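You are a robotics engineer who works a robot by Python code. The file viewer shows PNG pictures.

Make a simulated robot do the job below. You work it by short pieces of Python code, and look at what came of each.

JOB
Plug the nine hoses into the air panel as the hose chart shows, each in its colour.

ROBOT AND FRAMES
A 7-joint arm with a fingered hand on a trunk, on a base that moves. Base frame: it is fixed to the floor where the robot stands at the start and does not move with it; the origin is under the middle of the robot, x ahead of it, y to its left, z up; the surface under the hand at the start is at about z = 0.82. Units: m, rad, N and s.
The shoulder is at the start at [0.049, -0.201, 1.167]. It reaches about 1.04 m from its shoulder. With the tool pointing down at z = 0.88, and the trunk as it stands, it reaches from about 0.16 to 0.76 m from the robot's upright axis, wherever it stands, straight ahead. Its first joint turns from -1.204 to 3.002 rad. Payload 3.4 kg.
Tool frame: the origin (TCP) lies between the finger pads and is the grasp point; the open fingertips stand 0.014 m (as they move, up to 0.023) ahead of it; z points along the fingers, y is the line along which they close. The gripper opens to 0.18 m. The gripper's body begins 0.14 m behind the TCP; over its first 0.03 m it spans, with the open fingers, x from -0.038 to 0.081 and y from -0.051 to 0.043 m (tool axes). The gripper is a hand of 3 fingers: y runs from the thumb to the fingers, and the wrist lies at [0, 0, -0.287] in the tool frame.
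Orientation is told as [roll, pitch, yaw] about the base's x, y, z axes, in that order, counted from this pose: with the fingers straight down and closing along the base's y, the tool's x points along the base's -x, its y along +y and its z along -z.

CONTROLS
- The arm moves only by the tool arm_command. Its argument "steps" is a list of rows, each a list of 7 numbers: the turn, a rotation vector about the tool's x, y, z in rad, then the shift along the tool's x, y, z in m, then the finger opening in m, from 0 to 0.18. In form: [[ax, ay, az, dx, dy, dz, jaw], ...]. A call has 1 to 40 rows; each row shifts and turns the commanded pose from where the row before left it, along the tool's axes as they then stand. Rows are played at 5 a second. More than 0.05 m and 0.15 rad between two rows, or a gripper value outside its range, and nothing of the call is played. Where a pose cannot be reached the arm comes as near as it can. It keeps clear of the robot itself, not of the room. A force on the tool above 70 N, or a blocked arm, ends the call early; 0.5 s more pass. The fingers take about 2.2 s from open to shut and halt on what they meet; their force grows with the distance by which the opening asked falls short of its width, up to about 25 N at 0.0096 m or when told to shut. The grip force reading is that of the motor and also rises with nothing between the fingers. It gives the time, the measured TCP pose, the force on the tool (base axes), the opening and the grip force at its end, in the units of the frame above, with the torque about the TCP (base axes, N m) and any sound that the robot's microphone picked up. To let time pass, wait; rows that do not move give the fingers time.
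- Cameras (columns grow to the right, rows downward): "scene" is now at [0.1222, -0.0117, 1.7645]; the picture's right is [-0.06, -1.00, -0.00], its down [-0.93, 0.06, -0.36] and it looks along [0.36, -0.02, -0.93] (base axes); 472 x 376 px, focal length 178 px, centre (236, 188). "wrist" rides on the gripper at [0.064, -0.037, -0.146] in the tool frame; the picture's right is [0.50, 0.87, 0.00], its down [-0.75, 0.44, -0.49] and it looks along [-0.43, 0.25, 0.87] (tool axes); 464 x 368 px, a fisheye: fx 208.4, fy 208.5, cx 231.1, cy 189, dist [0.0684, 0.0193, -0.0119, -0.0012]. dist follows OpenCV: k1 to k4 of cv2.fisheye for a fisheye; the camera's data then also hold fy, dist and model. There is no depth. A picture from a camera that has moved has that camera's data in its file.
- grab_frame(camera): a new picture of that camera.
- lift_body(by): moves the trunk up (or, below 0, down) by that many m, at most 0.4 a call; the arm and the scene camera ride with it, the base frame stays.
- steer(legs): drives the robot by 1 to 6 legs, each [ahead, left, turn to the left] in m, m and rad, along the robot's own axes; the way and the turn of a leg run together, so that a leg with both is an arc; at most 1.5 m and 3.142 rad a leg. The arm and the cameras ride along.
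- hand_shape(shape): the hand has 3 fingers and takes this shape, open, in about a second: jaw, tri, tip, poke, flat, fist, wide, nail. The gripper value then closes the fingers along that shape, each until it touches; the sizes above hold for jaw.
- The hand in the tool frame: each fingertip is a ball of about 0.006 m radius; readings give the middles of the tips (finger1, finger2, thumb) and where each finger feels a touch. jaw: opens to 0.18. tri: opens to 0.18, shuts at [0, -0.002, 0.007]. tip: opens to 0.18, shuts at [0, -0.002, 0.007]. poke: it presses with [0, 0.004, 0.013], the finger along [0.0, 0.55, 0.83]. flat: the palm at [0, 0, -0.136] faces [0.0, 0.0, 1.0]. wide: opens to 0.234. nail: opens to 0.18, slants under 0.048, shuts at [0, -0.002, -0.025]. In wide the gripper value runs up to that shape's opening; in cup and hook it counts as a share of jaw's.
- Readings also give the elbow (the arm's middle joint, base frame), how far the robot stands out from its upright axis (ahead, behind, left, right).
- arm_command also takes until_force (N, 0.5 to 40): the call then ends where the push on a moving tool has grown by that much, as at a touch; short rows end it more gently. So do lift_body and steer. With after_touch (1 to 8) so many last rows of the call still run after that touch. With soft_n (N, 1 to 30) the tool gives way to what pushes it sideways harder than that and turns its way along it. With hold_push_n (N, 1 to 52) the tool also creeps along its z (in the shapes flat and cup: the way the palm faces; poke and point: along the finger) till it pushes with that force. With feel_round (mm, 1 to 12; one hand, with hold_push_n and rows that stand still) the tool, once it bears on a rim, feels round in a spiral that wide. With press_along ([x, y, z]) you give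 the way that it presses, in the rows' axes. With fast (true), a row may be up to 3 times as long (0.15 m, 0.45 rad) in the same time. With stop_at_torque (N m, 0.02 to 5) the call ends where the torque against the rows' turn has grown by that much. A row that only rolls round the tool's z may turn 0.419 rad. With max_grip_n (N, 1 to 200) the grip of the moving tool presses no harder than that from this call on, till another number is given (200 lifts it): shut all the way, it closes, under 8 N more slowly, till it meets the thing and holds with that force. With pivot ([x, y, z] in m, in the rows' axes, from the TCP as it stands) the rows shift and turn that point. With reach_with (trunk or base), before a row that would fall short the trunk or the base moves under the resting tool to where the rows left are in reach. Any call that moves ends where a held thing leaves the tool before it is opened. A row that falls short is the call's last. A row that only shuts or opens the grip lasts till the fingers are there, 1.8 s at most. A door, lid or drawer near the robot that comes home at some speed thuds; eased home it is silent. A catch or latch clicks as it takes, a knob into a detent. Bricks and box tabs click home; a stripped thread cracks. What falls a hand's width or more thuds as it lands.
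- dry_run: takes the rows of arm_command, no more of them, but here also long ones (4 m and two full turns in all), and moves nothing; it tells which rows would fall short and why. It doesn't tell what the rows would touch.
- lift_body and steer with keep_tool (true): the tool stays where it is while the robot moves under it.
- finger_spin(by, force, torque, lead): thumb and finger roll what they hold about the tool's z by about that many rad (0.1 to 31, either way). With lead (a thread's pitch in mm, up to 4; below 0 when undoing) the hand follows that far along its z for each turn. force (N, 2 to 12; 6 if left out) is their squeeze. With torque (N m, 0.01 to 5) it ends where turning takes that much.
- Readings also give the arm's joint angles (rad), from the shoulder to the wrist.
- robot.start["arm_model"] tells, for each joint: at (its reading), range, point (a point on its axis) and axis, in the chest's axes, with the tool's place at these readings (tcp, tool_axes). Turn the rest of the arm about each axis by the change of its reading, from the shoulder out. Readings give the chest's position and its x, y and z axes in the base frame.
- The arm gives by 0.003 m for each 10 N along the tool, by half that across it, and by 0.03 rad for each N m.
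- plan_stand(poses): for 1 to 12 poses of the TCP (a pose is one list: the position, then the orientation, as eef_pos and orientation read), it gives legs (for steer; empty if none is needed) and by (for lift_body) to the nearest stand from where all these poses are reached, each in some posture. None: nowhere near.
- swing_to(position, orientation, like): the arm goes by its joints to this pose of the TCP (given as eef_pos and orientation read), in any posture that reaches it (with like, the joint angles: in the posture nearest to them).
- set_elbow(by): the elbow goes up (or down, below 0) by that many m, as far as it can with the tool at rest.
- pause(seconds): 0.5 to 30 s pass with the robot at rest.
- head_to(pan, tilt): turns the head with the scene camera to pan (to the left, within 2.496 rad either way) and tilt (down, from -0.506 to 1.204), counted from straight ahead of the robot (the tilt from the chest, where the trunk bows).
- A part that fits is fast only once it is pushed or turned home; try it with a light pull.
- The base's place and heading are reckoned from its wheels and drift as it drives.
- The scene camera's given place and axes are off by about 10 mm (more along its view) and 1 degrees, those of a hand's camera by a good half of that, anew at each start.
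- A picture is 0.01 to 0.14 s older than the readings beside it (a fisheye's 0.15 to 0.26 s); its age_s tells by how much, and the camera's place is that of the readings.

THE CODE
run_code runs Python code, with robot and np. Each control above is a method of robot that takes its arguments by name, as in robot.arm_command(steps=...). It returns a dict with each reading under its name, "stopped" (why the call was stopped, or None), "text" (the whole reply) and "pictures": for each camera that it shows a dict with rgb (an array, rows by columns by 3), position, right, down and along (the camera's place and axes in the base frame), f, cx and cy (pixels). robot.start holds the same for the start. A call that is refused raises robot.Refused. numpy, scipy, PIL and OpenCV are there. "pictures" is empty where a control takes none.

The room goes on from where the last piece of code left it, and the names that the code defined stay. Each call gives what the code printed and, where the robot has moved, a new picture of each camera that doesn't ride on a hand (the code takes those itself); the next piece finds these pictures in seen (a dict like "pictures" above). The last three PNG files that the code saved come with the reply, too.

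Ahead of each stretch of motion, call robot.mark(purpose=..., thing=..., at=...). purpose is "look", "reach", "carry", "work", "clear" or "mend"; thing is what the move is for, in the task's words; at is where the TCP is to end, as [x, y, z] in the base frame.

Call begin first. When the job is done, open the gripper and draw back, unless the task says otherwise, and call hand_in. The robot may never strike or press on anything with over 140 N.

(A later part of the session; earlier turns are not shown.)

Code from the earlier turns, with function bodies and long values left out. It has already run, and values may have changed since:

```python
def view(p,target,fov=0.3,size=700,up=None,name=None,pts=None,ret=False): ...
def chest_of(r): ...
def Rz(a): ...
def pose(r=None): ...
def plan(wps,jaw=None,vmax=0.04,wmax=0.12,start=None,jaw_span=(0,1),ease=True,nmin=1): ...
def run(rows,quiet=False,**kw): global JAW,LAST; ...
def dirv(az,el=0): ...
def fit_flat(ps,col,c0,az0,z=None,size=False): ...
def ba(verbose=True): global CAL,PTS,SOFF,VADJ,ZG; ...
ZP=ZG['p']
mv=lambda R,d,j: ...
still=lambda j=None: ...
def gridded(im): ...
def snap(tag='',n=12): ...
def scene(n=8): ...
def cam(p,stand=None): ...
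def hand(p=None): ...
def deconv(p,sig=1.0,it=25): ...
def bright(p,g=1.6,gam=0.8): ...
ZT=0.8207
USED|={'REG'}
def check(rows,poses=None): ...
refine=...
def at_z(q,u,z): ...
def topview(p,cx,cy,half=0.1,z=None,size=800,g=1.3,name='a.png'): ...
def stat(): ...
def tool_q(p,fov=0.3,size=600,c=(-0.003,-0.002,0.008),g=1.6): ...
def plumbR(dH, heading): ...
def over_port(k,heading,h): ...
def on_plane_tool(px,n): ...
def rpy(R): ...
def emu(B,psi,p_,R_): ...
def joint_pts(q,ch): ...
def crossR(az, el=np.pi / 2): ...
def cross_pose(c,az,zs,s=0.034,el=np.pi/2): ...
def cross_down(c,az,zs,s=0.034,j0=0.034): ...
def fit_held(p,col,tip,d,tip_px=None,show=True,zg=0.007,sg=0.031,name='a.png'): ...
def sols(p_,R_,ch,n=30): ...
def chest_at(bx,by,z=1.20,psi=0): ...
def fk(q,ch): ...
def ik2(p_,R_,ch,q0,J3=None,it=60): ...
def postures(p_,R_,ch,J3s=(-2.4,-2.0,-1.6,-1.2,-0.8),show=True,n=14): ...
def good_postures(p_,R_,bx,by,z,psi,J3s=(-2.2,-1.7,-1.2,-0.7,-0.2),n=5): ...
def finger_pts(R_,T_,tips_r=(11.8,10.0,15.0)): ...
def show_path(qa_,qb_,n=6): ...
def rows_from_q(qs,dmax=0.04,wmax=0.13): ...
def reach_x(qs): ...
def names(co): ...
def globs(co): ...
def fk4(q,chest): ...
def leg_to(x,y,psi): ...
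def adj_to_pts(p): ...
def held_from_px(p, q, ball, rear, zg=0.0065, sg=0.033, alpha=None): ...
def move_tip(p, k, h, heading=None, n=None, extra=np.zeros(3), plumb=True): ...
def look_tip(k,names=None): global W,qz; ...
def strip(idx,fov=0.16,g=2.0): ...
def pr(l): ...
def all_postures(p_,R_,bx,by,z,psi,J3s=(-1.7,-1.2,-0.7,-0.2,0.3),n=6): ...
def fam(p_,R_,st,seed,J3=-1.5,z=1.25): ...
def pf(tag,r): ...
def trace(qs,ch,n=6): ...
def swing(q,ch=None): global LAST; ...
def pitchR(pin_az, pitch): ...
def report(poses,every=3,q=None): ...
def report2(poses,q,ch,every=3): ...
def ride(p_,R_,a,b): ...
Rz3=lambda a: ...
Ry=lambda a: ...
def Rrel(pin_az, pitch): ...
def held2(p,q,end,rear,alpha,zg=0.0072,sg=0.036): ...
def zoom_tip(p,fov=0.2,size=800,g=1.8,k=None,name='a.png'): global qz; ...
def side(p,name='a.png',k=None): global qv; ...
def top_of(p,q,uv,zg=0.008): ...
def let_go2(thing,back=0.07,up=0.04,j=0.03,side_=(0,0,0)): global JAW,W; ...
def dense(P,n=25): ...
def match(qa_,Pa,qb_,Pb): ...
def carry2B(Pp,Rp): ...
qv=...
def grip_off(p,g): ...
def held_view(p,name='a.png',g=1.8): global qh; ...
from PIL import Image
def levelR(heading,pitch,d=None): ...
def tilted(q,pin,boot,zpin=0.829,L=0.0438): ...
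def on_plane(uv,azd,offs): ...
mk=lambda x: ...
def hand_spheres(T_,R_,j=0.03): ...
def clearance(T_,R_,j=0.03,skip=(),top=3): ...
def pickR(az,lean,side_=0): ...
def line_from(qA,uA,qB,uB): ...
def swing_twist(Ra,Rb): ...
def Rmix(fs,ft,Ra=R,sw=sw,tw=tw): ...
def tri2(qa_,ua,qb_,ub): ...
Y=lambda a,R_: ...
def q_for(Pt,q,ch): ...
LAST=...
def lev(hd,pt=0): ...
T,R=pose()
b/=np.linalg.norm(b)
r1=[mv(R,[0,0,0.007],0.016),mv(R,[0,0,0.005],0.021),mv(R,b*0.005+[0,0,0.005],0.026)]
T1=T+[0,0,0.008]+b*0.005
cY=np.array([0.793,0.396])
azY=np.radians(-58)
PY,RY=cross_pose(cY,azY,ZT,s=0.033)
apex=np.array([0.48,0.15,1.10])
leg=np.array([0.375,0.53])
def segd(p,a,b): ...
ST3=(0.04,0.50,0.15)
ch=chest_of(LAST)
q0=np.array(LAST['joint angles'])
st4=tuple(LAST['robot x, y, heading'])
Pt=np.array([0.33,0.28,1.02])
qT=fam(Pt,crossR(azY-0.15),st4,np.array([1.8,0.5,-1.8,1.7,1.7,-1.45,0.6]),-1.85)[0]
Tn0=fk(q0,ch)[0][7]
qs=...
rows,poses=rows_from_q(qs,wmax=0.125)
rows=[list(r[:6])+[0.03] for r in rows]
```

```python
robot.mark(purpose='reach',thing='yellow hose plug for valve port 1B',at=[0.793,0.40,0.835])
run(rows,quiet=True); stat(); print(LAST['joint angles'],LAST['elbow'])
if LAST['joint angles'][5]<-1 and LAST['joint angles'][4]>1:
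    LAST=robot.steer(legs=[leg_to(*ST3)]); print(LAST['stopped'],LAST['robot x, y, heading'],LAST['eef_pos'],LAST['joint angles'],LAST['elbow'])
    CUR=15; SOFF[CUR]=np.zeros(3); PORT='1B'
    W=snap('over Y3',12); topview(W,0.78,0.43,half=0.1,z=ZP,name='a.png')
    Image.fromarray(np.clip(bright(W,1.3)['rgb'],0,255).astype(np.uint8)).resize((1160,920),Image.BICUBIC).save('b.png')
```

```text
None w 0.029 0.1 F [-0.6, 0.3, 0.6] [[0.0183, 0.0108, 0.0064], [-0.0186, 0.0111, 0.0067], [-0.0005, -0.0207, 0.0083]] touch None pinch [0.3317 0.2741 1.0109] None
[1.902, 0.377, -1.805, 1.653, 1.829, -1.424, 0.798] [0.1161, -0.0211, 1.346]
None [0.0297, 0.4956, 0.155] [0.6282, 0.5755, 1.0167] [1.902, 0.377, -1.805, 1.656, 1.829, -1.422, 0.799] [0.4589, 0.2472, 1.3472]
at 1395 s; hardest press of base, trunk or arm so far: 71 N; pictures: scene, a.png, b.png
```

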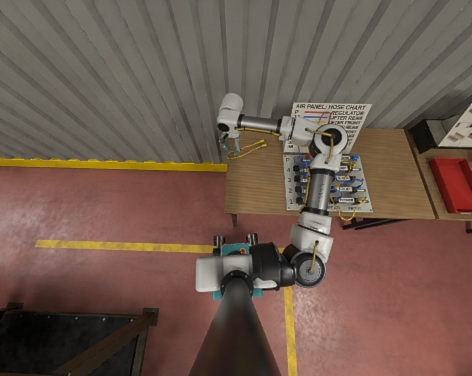

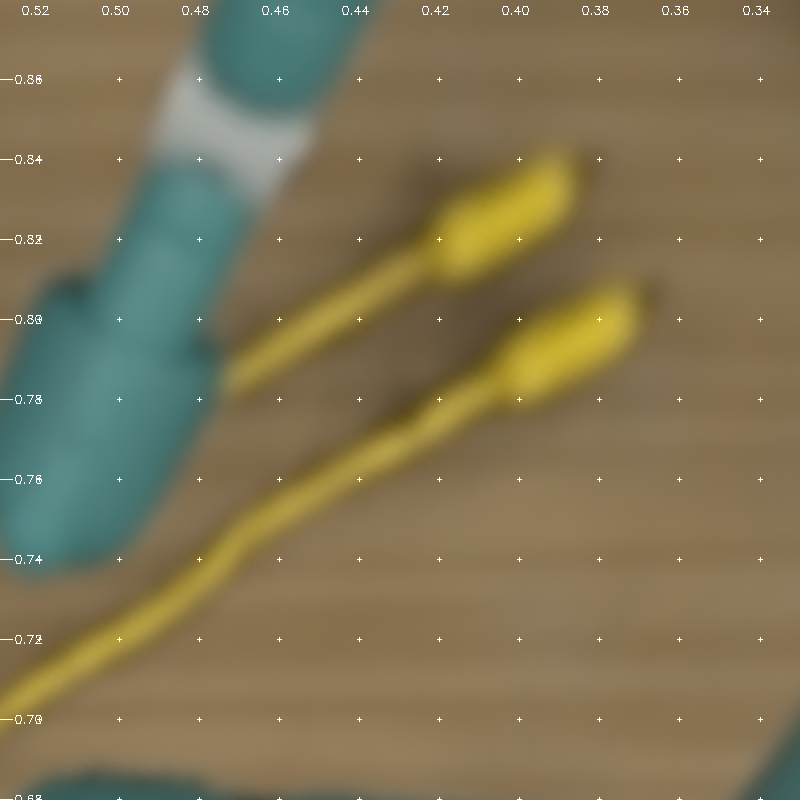

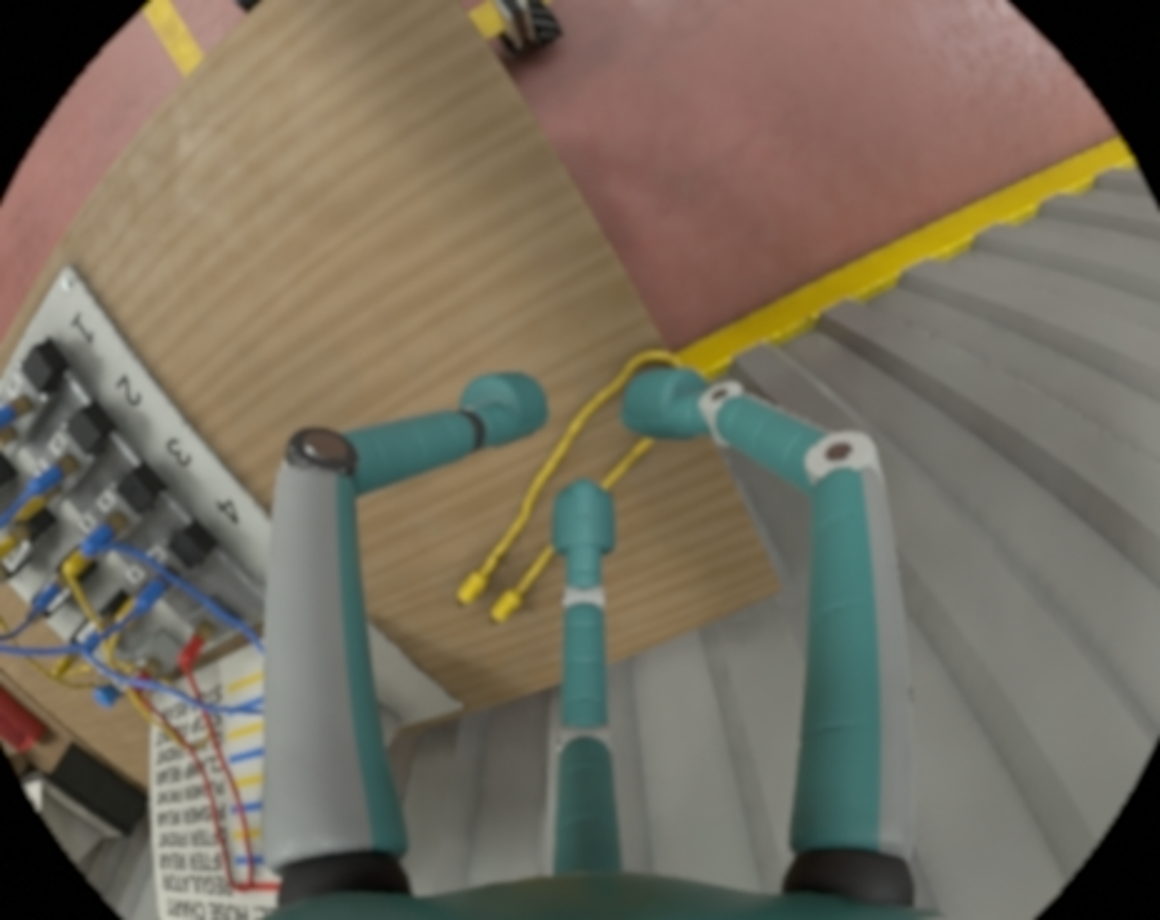

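```python
x,cost=fit_flat([cam(W)],'y',[0.794,0.388],np.radians(-60)); print(x[:2].round(4),np.degrees(x[2]).round(1))
P,Rg=cross_pose(x[:2],x[2],ZT,s=0.033)
rows,poses=plan([(P+[-0.04,0.045,0.095],Rg),(P+[0,0,0.03],Rg)],jaw=0.03,vmax=0.035); report(poses)
if check(rows,poses):
    run(rows+[still(0.03)]*2,quiet=True); stat(); print(LAST['joint angles'],LAST['elbow'])
    W=snap('near Y3',16)
    x,cost=fit_flat([cam(W)],'y',x[:2],x[2]); print(x[:2].round(4),np.degrees(x[2]).round(1),cost)
    qw=view(bright(deconv(cam(W),0.9,15),1.5),[x[0],x[1],ZP],fov=0.5,size=1000,up=[1,0,0],ret=True,pts=[(np.r_[x[:2],ZP]+dirv(x[2])*s_,0.001) for s_ in (0.0285,0.015,-0.0153)])
    Image.fromarray(gridded(qw['rgb'])).save('a.png')
```

```text
[0.792  0.3926] -63.6
0 tcp [0.64, 0.57, 1.01] q [1.87, 0.39, -1.78, 1.63, 1.81, -1.44, 0.77] e0.000 el [0.46, 0.24, 1.34] fe [0.53, 0.59, 1.3] w [0.63, 0.57, 1.25]
3 tcp [0.69, 0.51, 0.98] q [1.77, 0.46, -1.75, 1.49, 1.73, -1.47, 0.65] e0.000 el [0.46, 0.22, 1.3] fe [0.59, 0.55, 1.27] w [0.69, 0.51, 1.22]
6 tcp [0.75, 0.45, 0.94] q [1.65, 0.47, -1.72, 1.29, 1.65, -1.46, 0.5] e0.000 el [0.47, 0.21, 1.26] fe [0.66, 0.51, 1.22] w [0.75, 0.45, 1.17]
9 tcp [0.79, 0.4, 0.87] q [1.52, 0.43, -1.67, 1.04, 1.57, -1.42, 0.31] e0.000 el [0.47, 0.23, 1.21] fe [0.71, 0.48, 1.16] w [0.79, 0.4, 1.11]
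10 tcp [0.79, 0.4, 0.87] q [1.5, 0.42, -1.65, 1.0, 1.56, -1.42, 0.28] e0.000 el [0.47, 0.23, 1.21] fe [0.72, 0.48, 1.15] w [0.79, 0.4, 1.1]
11 every row is in reach | model: end [ 1.5   0.42 -1.65  1.    1.56 -1.42  0.28] err 0.0000
None w 0.029 0.0 F [0.2, -0.32, -0.23] [[0.0183, 0.0108, 0.0064], [-0.0186, 0.0111, 0.0067], [-0.0005, -0.0207, 0.0083]] touch None pinch [0.795  0.3951 0.8574] None
[1.627, 0.41, -1.888, 1.037, 1.742, -1.316, 0.297] [0.4715, 0.2355, 1.2398]
[0.7927 0.3904] -60.2 11.58738365650177
at 1398 s; hardest press of base, trunk or arm so far: 71 N; pictures: scene, a.png
```

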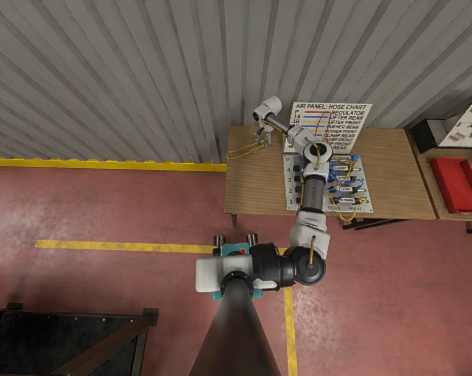

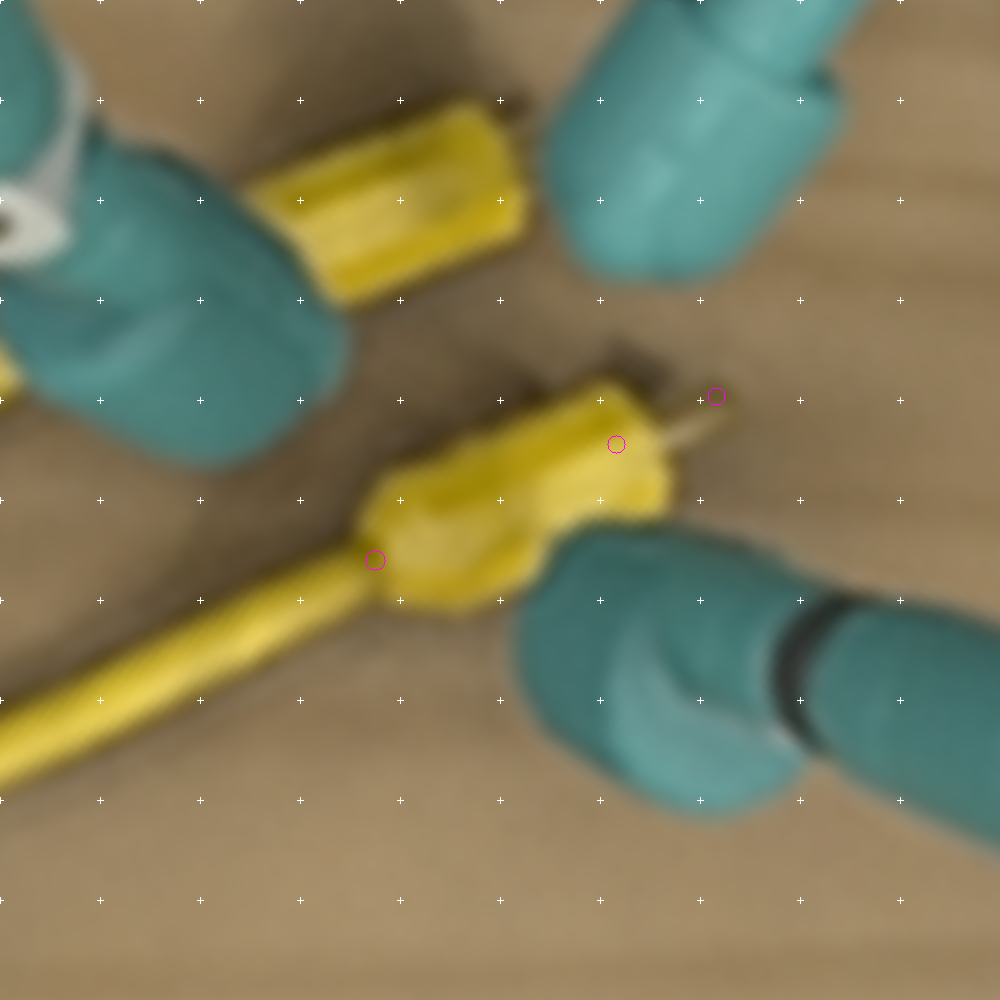

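```python
cY=x[:2].copy(); azY=np.radians(-61.5)
cross_down(cY,azY,ZT,s=0.033,j0=0.028)
W=snap('down Y3',16); qd=tool_q(W)
Image.fromarray(np.hstack([gridded(t[0]['rgb']) for t in (qd,qb5,qc5)])).save('a.png')
```

```text
4 every row is in reach | model: end [ 1.53  0.41 -1.78  0.98  1.64 -1.33  0.23] err 0.0000
None w 0.0273 0.1 F [-0.09, -0.13, 0.3] [[0.0183, 0.0108, 0.0064], [-0.018, 0.0098, 0.0077], [-0.0002, -0.0203, 0.0074]] touch [None, None, [0.0003, -0.0223, 0.0153]] pinch [0.7945 0.3945 0.8277] None
z [0.7945, 0.3965, 0.834] target [0.7945 0.3965 0.8352]
at 1400 s; hardest press of base, trunk or arm so far: 71 N; pictures: scene, a.png
```

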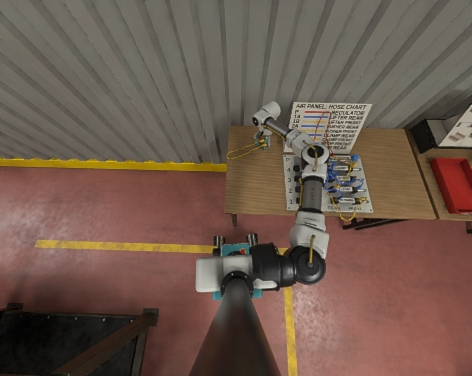

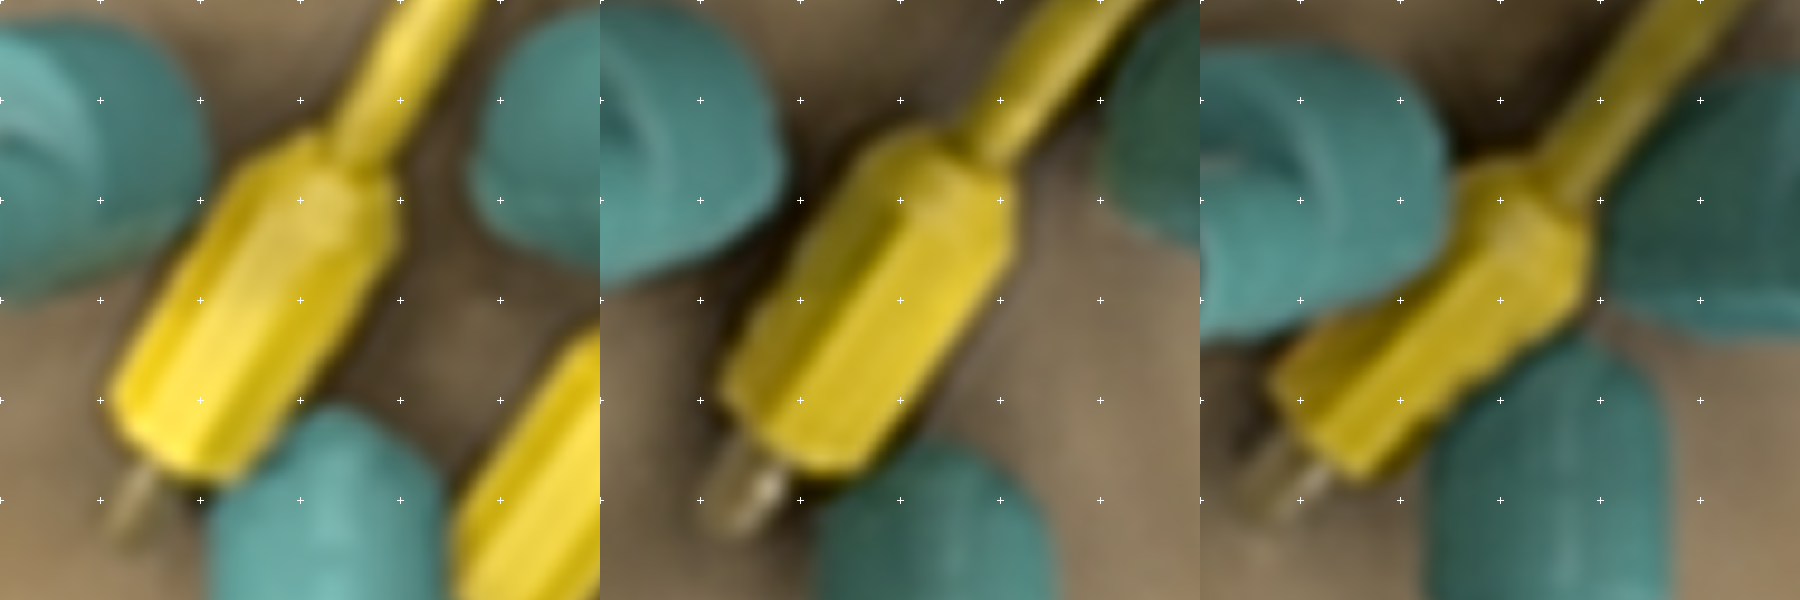

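```python
rows=[[0,0,0,-0.0003,-0.0005,-0.001,0.025],[0,0,0,-0.0002,-0.0003,-0.0008,0.021],[0,0,0,0,0,0,0.017],[0,0,0,0,0,0,0.013]]+[[0,0,0,0,0,0,0.009]]*3
run(rows,quiet=True,max_grip_n=10); stat(); print(LAST['eef_pos'])
W=snap('closed Y3',24); qe=tool_q(W)
Image.fromarray(np.hstack([gridded(t[0]['rgb']) for t in (qd,qe,qc5)])).save('a.png')
```

```text
None w 0.0176 10.2 F [0.36, -0.03, 0.07] [[0.0081, 0.007, 0.0041], [-0.0045, 0.0067, 0.0051], [0.0006, -0.0126, 0.0064]] touch [[0.0043, 0.006, 0.0046], [-0.005, 0.0042, 0.0049], [-0.001, -0.009, 0.0059]] pinch [0.7941 0.3944 0.8295] None
[0.7941, 0.3964, 0.8358]
at 1402 s; hardest press of base, trunk or arm so far: 71 N; pictures: scene, a.png
```

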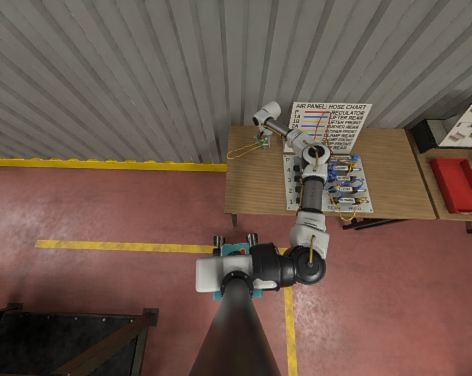

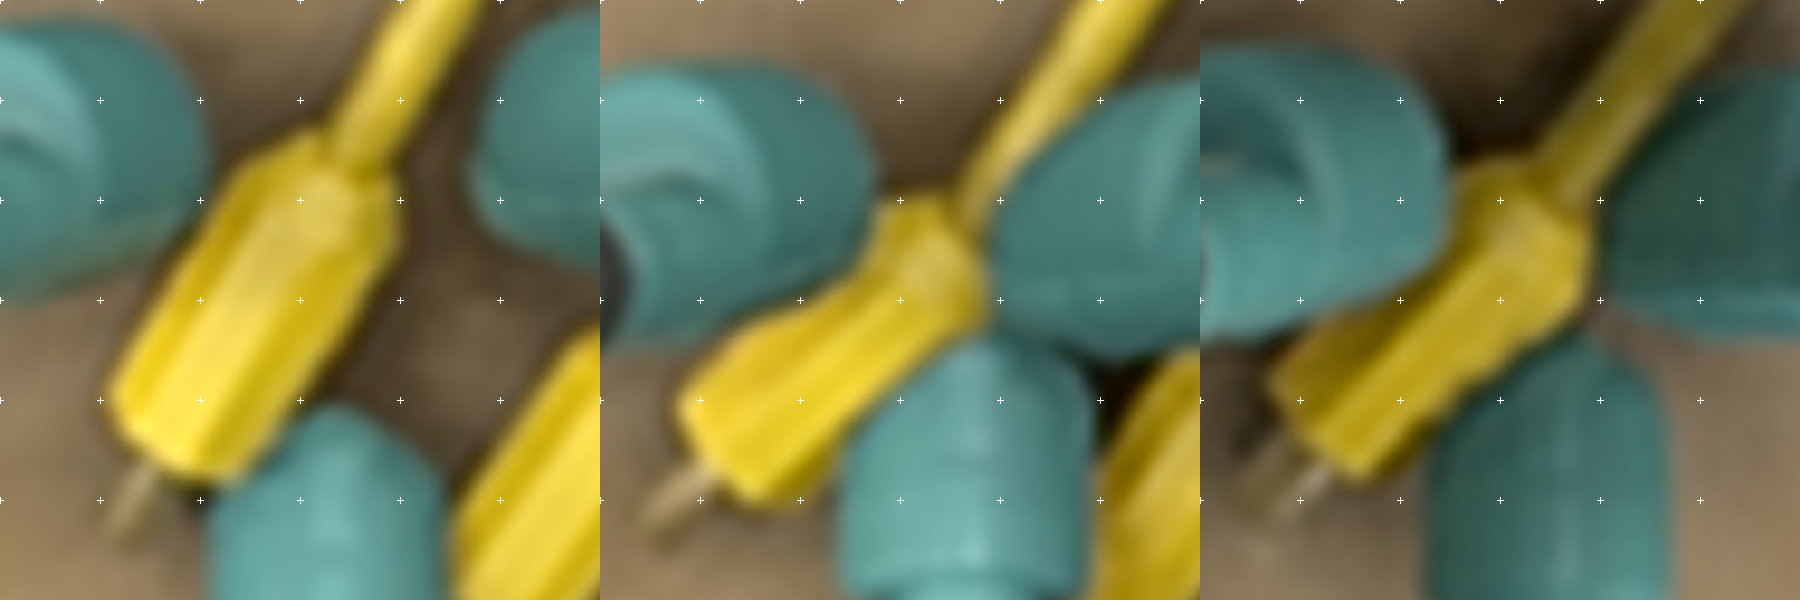

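```python
Th,Rh=hand(W); a=at_z(qe[0],np.array([55,528.]),ZP); b=at_z(qe[0],np.array([358,232.]),ZP)
tipH=Rh.T@(a-Th); dH=Rh.T@(a-b)/np.linalg.norm(a-b); print((tipH*1000).round(1),dH.round(3),np.linalg.norm(a-b))
T,R=pose(); azn=np.degrees(np.arctan2((R@dH)[1],(R@dH)[0])); print(azn)
robot.mark(purpose='carry',thing='yellow hose plug for valve port 1B',at=[0.44,0.09,0.92])
rows,poses=plan([(T+[-0.004,0.004,0.04],R),(np.array([0.70,0.51,0.99]),pitchR(azn-8,14))],vmax=0.035); report(poses)
if check(rows,poses):
    run(rows,quiet=True); stat(); print(LAST['joint angles'],LAST['elbow'])
    LAST=robot.steer(legs=[leg_to(-0.25,0.36,0.0)]); print(LAST['stopped'],LAST['robot x, y, heading'],LAST['eef_pos'],LAST['joint angles']); stat()
    CUR=16; SOFF[CUR]=np.zeros(3)
    W=snap('back Y3',16); refine(W,['1B'],search=0.014); qf=tool_q(W)
    Image.fromarray(np.hstack([gridded(t[0]['rgb']) for t in (qe,qf)])).save('a.png')
    Image.fromarray(np.clip(bright(W,1.3)['rgb'],0,255).astype(np.uint8)).resize((1160,920),Image.BICUBIC).save('b.png')
```

```text
[-36.9 -10.    8.8] [-0.976 -0.216 -0.   ] 0.04306631496164855
-74.3112646748207
0 tcp [0.79, 0.4, 0.85] q [1.56, 0.42, -1.82, 1.01, 1.68, -1.32, 0.25] e0.000 el [0.47, 0.24, 1.22] fe [0.72, 0.48, 1.13] w [0.79, 0.4, 1.08]
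3 tcp [0.77, 0.42, 0.93] q [1.61, 0.51, -1.66, 1.19, 1.68, -1.44, 0.38] e0.000 el [0.46, 0.2, 1.24] fe [0.69, 0.47, 1.22] w [0.77, 0.4, 1.16]
6 tcp [0.72, 0.48, 0.98] q [1.64, 0.57, -1.56, 1.42, 1.73, -1.45, 0.63] e0.000 el [0.46, 0.18, 1.26] fe [0.64, 0.48, 1.28] w [0.73, 0.44, 1.21]
8 tcp [0.7, 0.51, 0.99] q [1.64, 0.58, -1.53, 1.51, 1.74, -1.43, 0.72] e0.000 el [0.46, 0.17, 1.26] fe [0.61, 0.49, 1.28] w [0.71, 0.45, 1.22]
9 every row is in reach | model: end [ 1.64  0.58 -1.53  1.51  1.74 -1.43  0.72] err 0.0000
None w 0.0173 10.5 F [-0.6, -0.7, -0.1] [[0.0078, 0.0075, 0.0054], [-0.0045, 0.0067, 0.0051], [0.0006, -0.0126, 0.0064]] touch [[0.0041, 0.0063, 0.0047], [-0.0061, 0.0052, 0.0051], [-0.0005, -0.0088, 0.0062]] pinch [0.6968 0.5084 0.9849] None
[1.827, 0.567, -1.777, 1.518, 1.908, -1.299, 0.698] [0.4534, 0.1763, 1.3049]
None [-0.2387, 0.3619, 0.002] [0.4201, 0.2709, 0.9897] [1.826, 0.565, -1.777, 1.515, 1.908, -1.299, 0.695]
None w 0.0173 10.2 F [-0.2, -0.4, -0.3] [[0.0078, 0.0075, 0.0054], [-0.0045, 0.0067, 0.0051], [0.0006, -0.0126, 0.0064]] touch [[0.0046, 0.006, 0.005], [-0.0045, 0.0052, 0.0051], [-0.0018, -0.0088, 0.0058]] pinch [0.4195 0.2706 0.9831] None
ports ['1B'] adj [ 1.3  2.3 -0.5  2.5 -0.9  1.3] rms px 0.19
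at 1407 s; hardest press of base, trunk or arm so far: 71 N; pictures: scene, a.png, b.png
```

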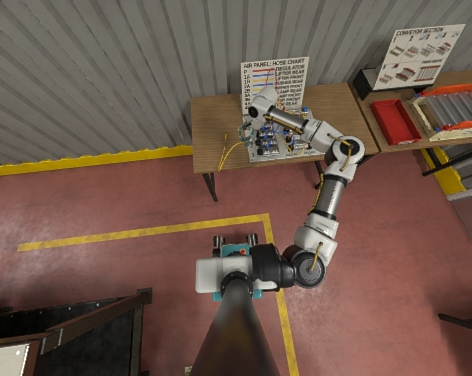

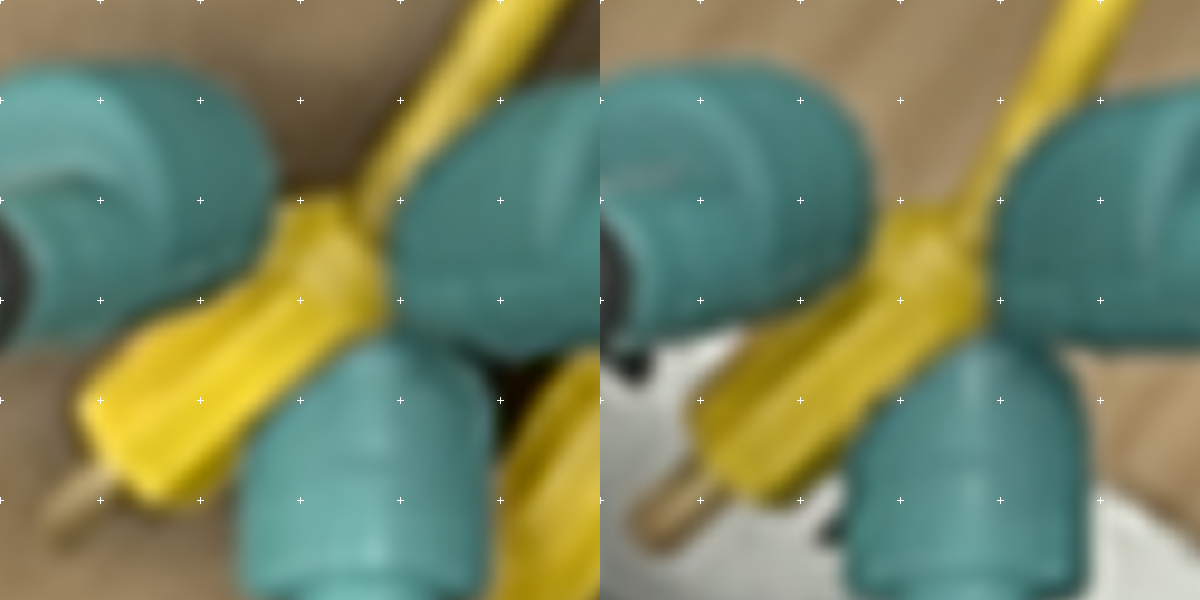

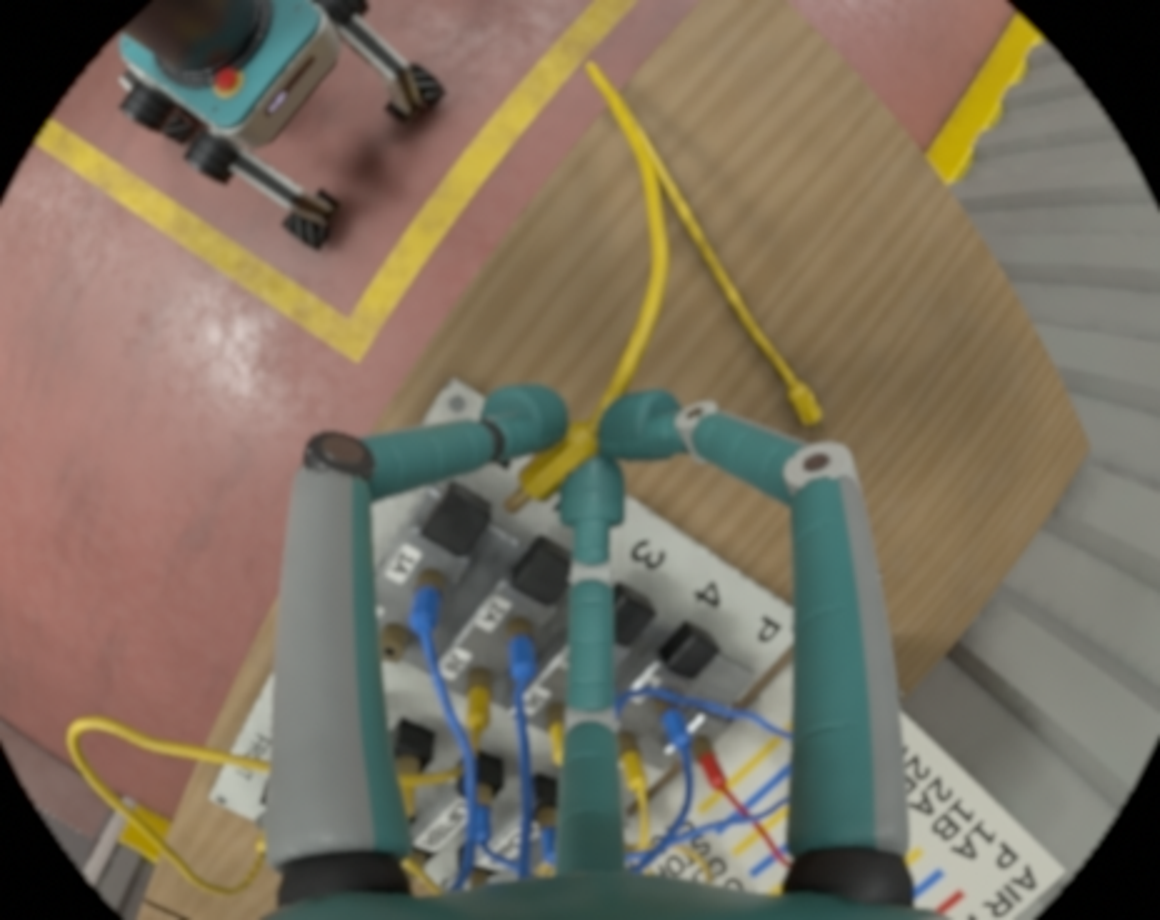

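```python
adj_to_pts(W)
tipH,dH=held2(W,qf[0],(55,530),(358,238),90,zg=0.006,sg=0.033)
ch=chest_of(LAST); q0=np.array(LAST['joint angles']); st5=tuple(LAST['robot x, y, heading'])
Pt=np.array([0.40,0.25,0.965]); qT=fam(Pt,lev(22),st5,np.array([1.3,0.8,-1.8,2.1,2.4,1.0,0.4]),-1.8)[0]; print(qT.round(2))
Tn0=fk(q0,ch)[0][7]
qs=[q0]+[q_for(Tn0+(Pt-Tn0)*f+np.array([0.02,0.13,0.02])*np.sin(np.pi*f),q0+(qT-q0)*f,ch) for f in np.linspace(0,1,11)[1:]]
rows,poses=rows_from_q(qs,wmax=0.125); report(poses,every=3)
apx=np.array([0.48,0.15,1.10]); print([round(segd(apx,p_-R_[:,2]*0.06,p_-R_[:,2]*0.29),2) for p_,R_ in poses])
ok=check(rows,poses)
for hd in (5,15,25):
    R_=lev(hd); print(hd,clearance(np.array(PTS['1B'])+[0,0,-0.0155]-R_@tipH,R_,0.015,skip=('1B',)))
```

```text
ports shifted [-1.8 -3.1  0.9]
tip [-35.2 -10.5   6. ] az -167.2 len 42.1 tip-port [-24.8 155.7  93.8] dir [-0.02  -0.969 -0.247]
[ 1.2   1.01 -1.8   2.18  2.37  0.94  0.19]
0 tcp [0.42, 0.28, 0.99] q [1.77, 0.59, -1.72, 1.51, 1.88, -1.29, 0.68] e0.000 el [0.12, -0.02, 1.29] fe [0.33, 0.26, 1.28] w [0.42, 0.21, 1.21]
3 tcp [0.43, 0.33, 0.99] q [1.6, 0.68, -1.52, 1.62, 1.82, -1.1, 0.65] e0.000 el [0.11, -0.06, 1.24] fe [0.31, 0.24, 1.26] w [0.4, 0.2, 1.19]
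6 tcp [0.43, 0.37, 1.0] q [1.39, 0.75, -1.36, 1.73, 1.78, -0.83, 0.63] e0.000 el [0.09, -0.08, 1.18] fe [0.28, 0.21, 1.22] w [0.38, 0.2, 1.14]
9 tcp [0.43, 0.39, 1.0] q [1.17, 0.82, -1.26, 1.84, 1.68, -0.49, 0.68] e0.000 el [0.05, -0.1, 1.12] fe [0.24, 0.2, 1.15] w [0.35, 0.19, 1.09]
12 tcp [0.43, 0.37, 0.99] q [0.83, 0.85, -1.13, 1.95, 1.05, -0.17, 1.19] e0.000 el [-0.01, -0.11, 1.05] fe [0.18, 0.2, 1.04] w [0.3, 0.18, 1.03]
15 tcp [0.42, 0.32, 0.98] q [0.26, 0.61, -0.59, 2.02, 0.54, -0.26, 1.39] e0.000 el [-0.11, -0.04, 0.92] fe [0.13, 0.21, 0.97] w [0.24, 0.17, 0.98]
18 tcp [0.4, 0.25, 0.96] q [-0.02, 0.28, -0.3, 2.07, 0.22, -0.32, 1.39] e0.000 el [-0.2, 0.06, 0.86] fe [0.1, 0.24, 0.95] w [0.19, 0.16, 0.96]
19 tcp [0.4, 0.25, 0.96] q [-0.03, 0.27, -0.29, 2.08, 0.2, -0.33, 1.4] e0.000 el [-0.21, 0.07, 0.86] fe [0.1, 0.24, 0.95] w [0.19, 0.16, 0.96]
[np.float64(0.11), np.float64(0.11), np.float64(0.12), np.float64(0.12), np.float64(0.12), np.float64(0.12), np.float64(0.12), np.float64(0.12), np.float64(0.13), np.float64(0.14), np.float64(0.15), np.float64(0.17), np.float64(0.19), np.float64(0.2), np.float64(0.21), np.float64(0.21), np.float64(0.21), np.float64(0.2), np.float64(0.21), np.float64(0.21)]
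20 every row is in reach | model: end [-0.03  0.27 -0.29  2.08  0.2  -0.33  1.4 ] err 0.0000
5 [(10.7, 'valve1', 'f2d'), (16.0, '1A', 'thd'), (45.6, 'valve2', 'f2d')]
15 [(8.7, 'valve1', 'f2d'), (19.4, '1A', 'thd'), (43.8, 'valve2', 'f2d')]
25 [(8.8, 'valve1', 'f2d'), (21.3, '1A', 'thd'), (37.4, 'cylP', 'f2d')]
at 1407 s; hardest press of base, trunk or arm so far: 71 N; pictures: scene
```

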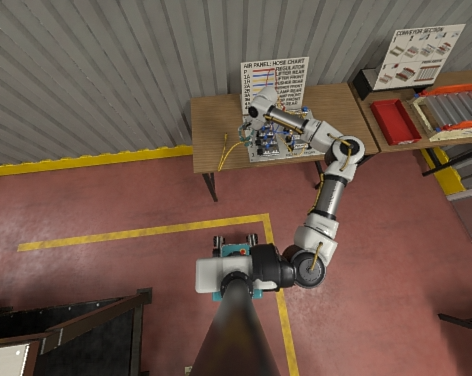

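```python
run(rows,quiet=True); stat(); print(LAST['joint angles'],LAST['elbow'])
if LAST['joint angles'][5]>0.5 and LAST['joint angles'][4]>1.8:
    P_,R_=over_port('1B',np.radians(15),0.012)
    rows,poses=plan([(np.array([0.375,0.17,0.945]),lev(19)),(np.array([0.375,0.095,0.932]),lev(15))],vmax=0.025)
    if check(rows,poses): run(rows+[still()]*2,quiet=True); stat()
W=snap('front 1B',16); refine(W,['1B'],search=0.006)
Image.fromarray(np.clip(bright(W,1.3)['rgb'],0,255).astype(np.uint8)).resize((1160,920),Image.BICUBIC).save('b.png')
S=scene(16)
qs_=view(bright(deconv(cam(S),0.8,15),1.3),[0.48,0.2,0.92],fov=0.6,size=1100,ret=True)
Image.fromarray(gridded(qs_['rgb'])).save('a.png')
```

```text
None w 0.017 10.2 F [0.8, -0.4, -0.3] [[0.0078, 0.0075, 0.0054], [-0.0046, 0.0069, 0.0049], [0.0006, -0.0126, 0.0064]] touch [[0.0044, 0.0056, 0.0061], [-0.0054, 0.0053, 0.0044], [-0.0014, -0.0086, 0.006]] pinch [0.4085 0.2484 0.9605] None
[1.351, 0.96, -1.97, 2.168, 2.358, 1.014, 0.264] [0.0229, -0.1383, 1.1721]
9 every row is in reach | model: end [ 0.9   1.27 -1.58  2.15  2.14  0.84  0.36] err 0.0000
None w 0.017 10.0 F [-0.39, -0.21, 0.02] [[0.0078, 0.0075, 0.0054], [-0.0046, 0.0069, 0.0049], [0.0006, -0.0126, 0.0064]] touch [[0.0036, 0.0062, 0.0051], [-0.0057, 0.0054, 0.0053], [-0.001, -0.0093, 0.0064]] pinch [0.3804 0.0978 0.9305] None
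no ports
at 1414 s; hardest press of base, trunk or arm so far: 71 N; pictures: scene, b.png, a.png
```

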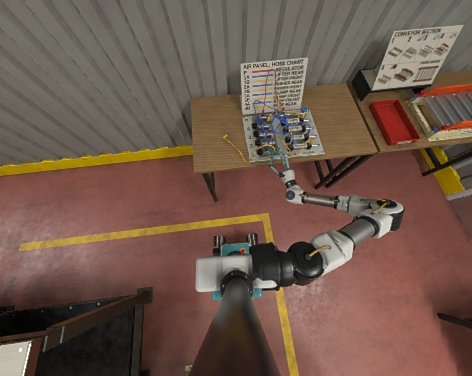

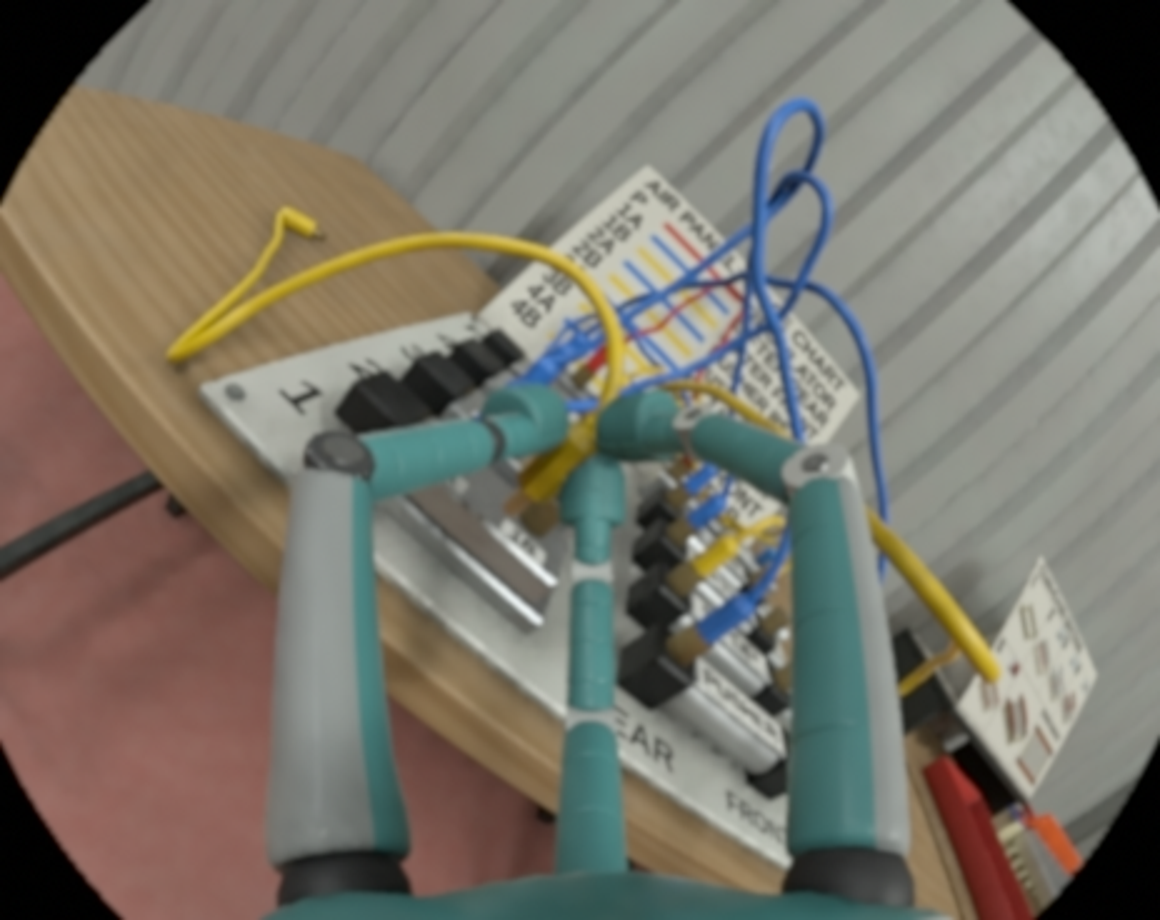

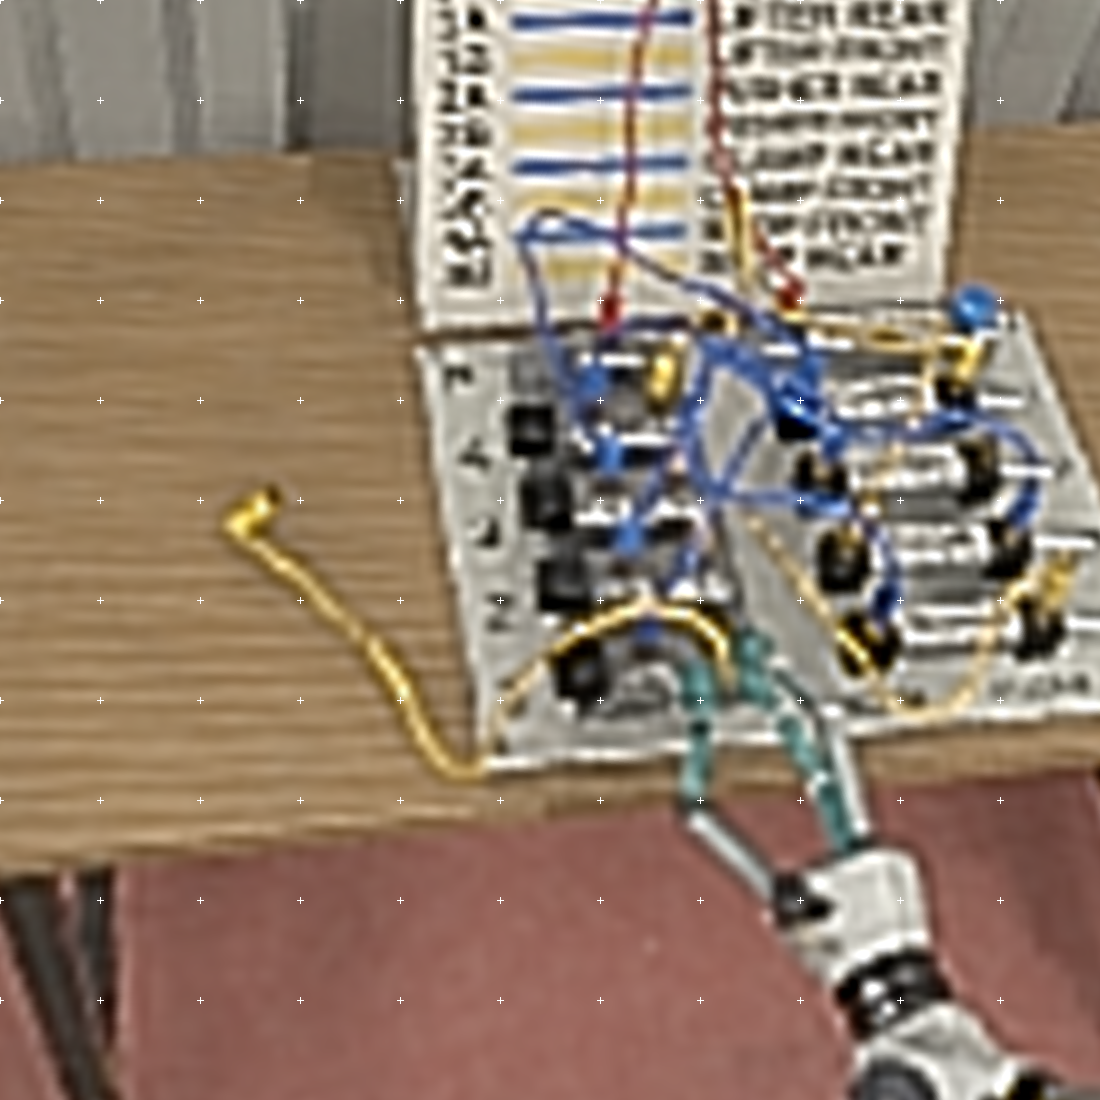

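```python
P_,R_=over_port('1B',np.radians(15),0.009)
rows,poses=plan([(P_+[-0.025,0.0,0.002],R_),(P_,R_)],vmax=0.014)
if check(rows,poses):
    run(rows+[still()]*2,quiet=True); stat()
    W=snap('over 1B',24); refine(W,['1B'],search=0.005)
    side(W)
```

```text
7 every row is in reach | model: end [ 1.    1.18 -1.6   1.96  2.15  0.75  0.44] err 0.0000
None w 0.0169 10.2 F [0.24, 0.02, 0.0] [[0.0078, 0.0075, 0.0054], [-0.0046, 0.0069, 0.0049], [0.0006, -0.0126, 0.0064]] touch [[0.0034, 0.0063, 0.0054], [-0.0041, 0.005, 0.0051], [-0.0008, -0.0093, 0.0056]] pinch [0.4462 0.081  0.9245] None
ports ['1B'] adj [-0.2  0.3 -0.5  0.2  0.5  0.2] rms px 0.04
hole px [450. 645.] per mm [[-0.6, -5.6], [-10.8, 0.3], [0.0, -9.4]]
at 1416 s; hardest press of base, trunk or arm so far: 71 N; pictures: scene, a.png
```

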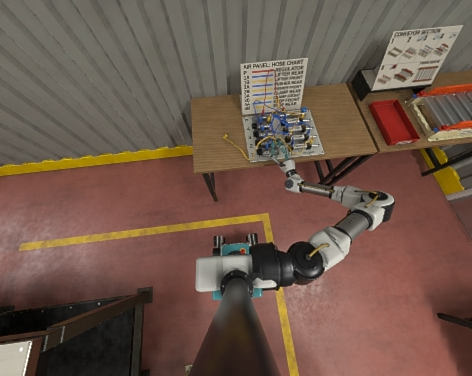

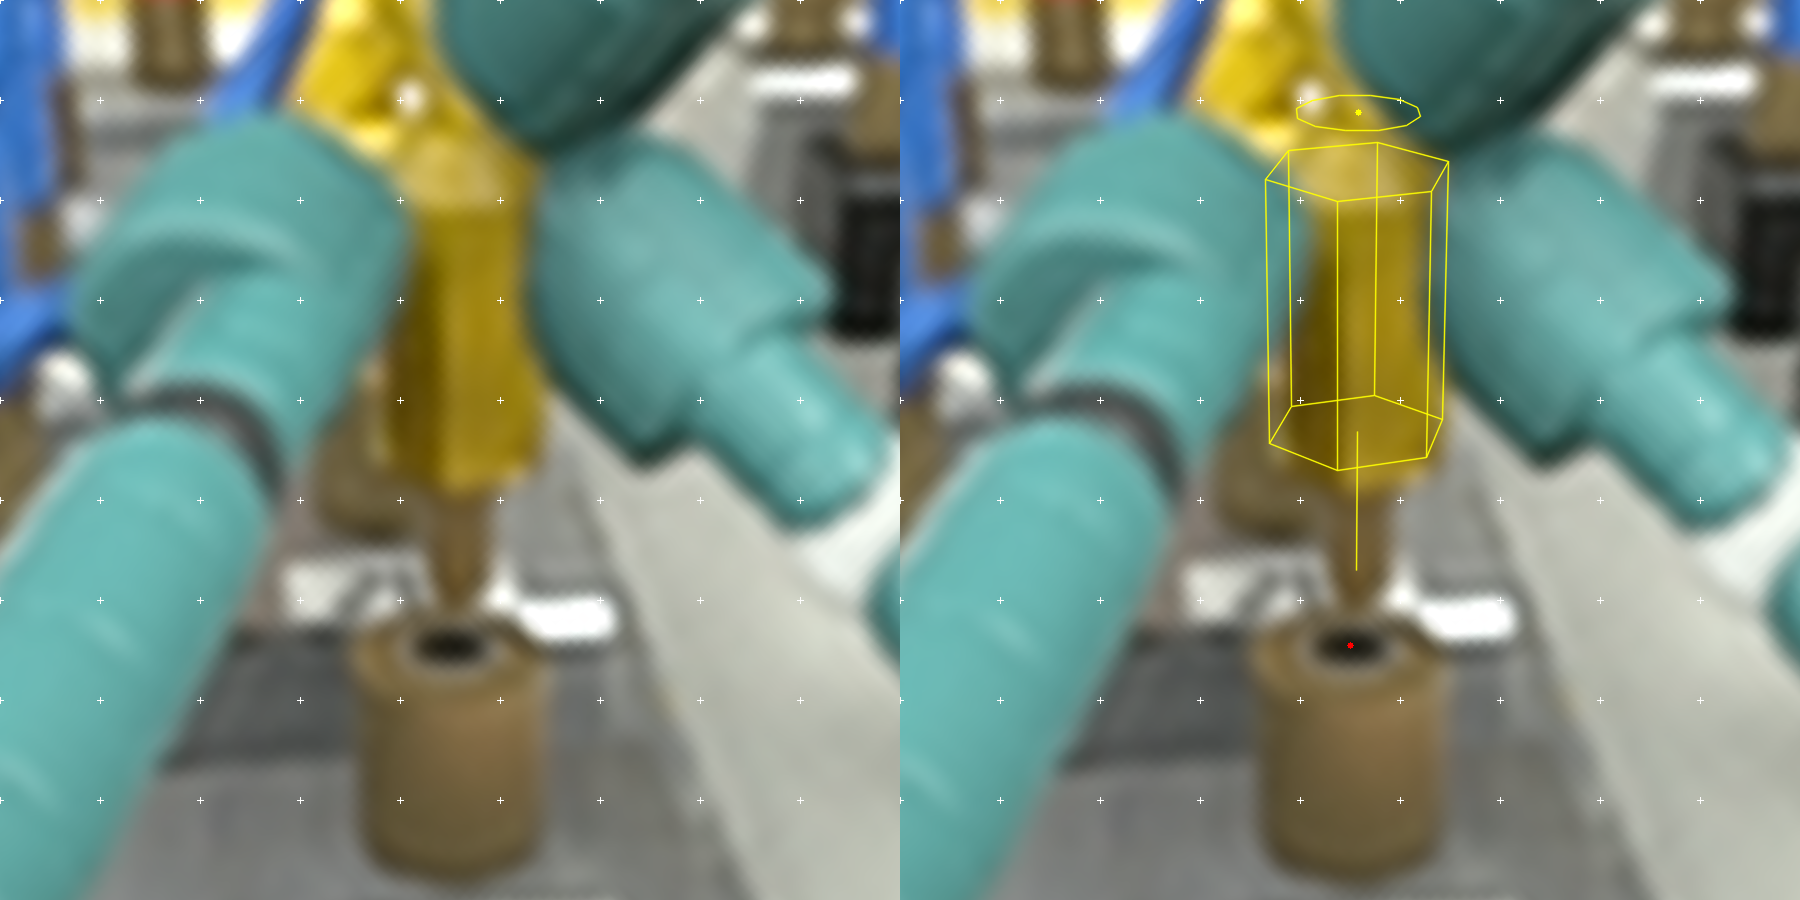

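```python
for al in (86,89,92): held2(W,qv,(457,594),(458,125),al,zg=0.006,sg=0.034)
W=snap('over 1B',32); refine(W,['1B'],search=0.003); adj1=W['adj']; held_view(W,g=2.0)
```

```text
tip [-39.3 -10.5   8.4] az -168.6 len 46.3 tip-port [ 3.5 -0.8  3.4] dir [ 0.074 -0.004 -0.997]
tip [-38.1 -10.8   6.6] az -167.6 len 44.9 tip-port [ 1.6 -0.7  4.5] dir [ 0.019 -0.001 -1.   ]
tip [-37.  -11.1   4.8] az -166.6 len 43.7 tip-port [-0.2 -0.6  5.6] dir [-0.036  0.003 -0.999]
ports ['1B'] adj [-0.2  0.3 -0.5  0.2  0.5  0.2] rms px 0.04
model tip px [500. 787.] top px [500. 138.]
at 1416 s; hardest press of base, trunk or arm so far: 71 N; pictures: a.png
```

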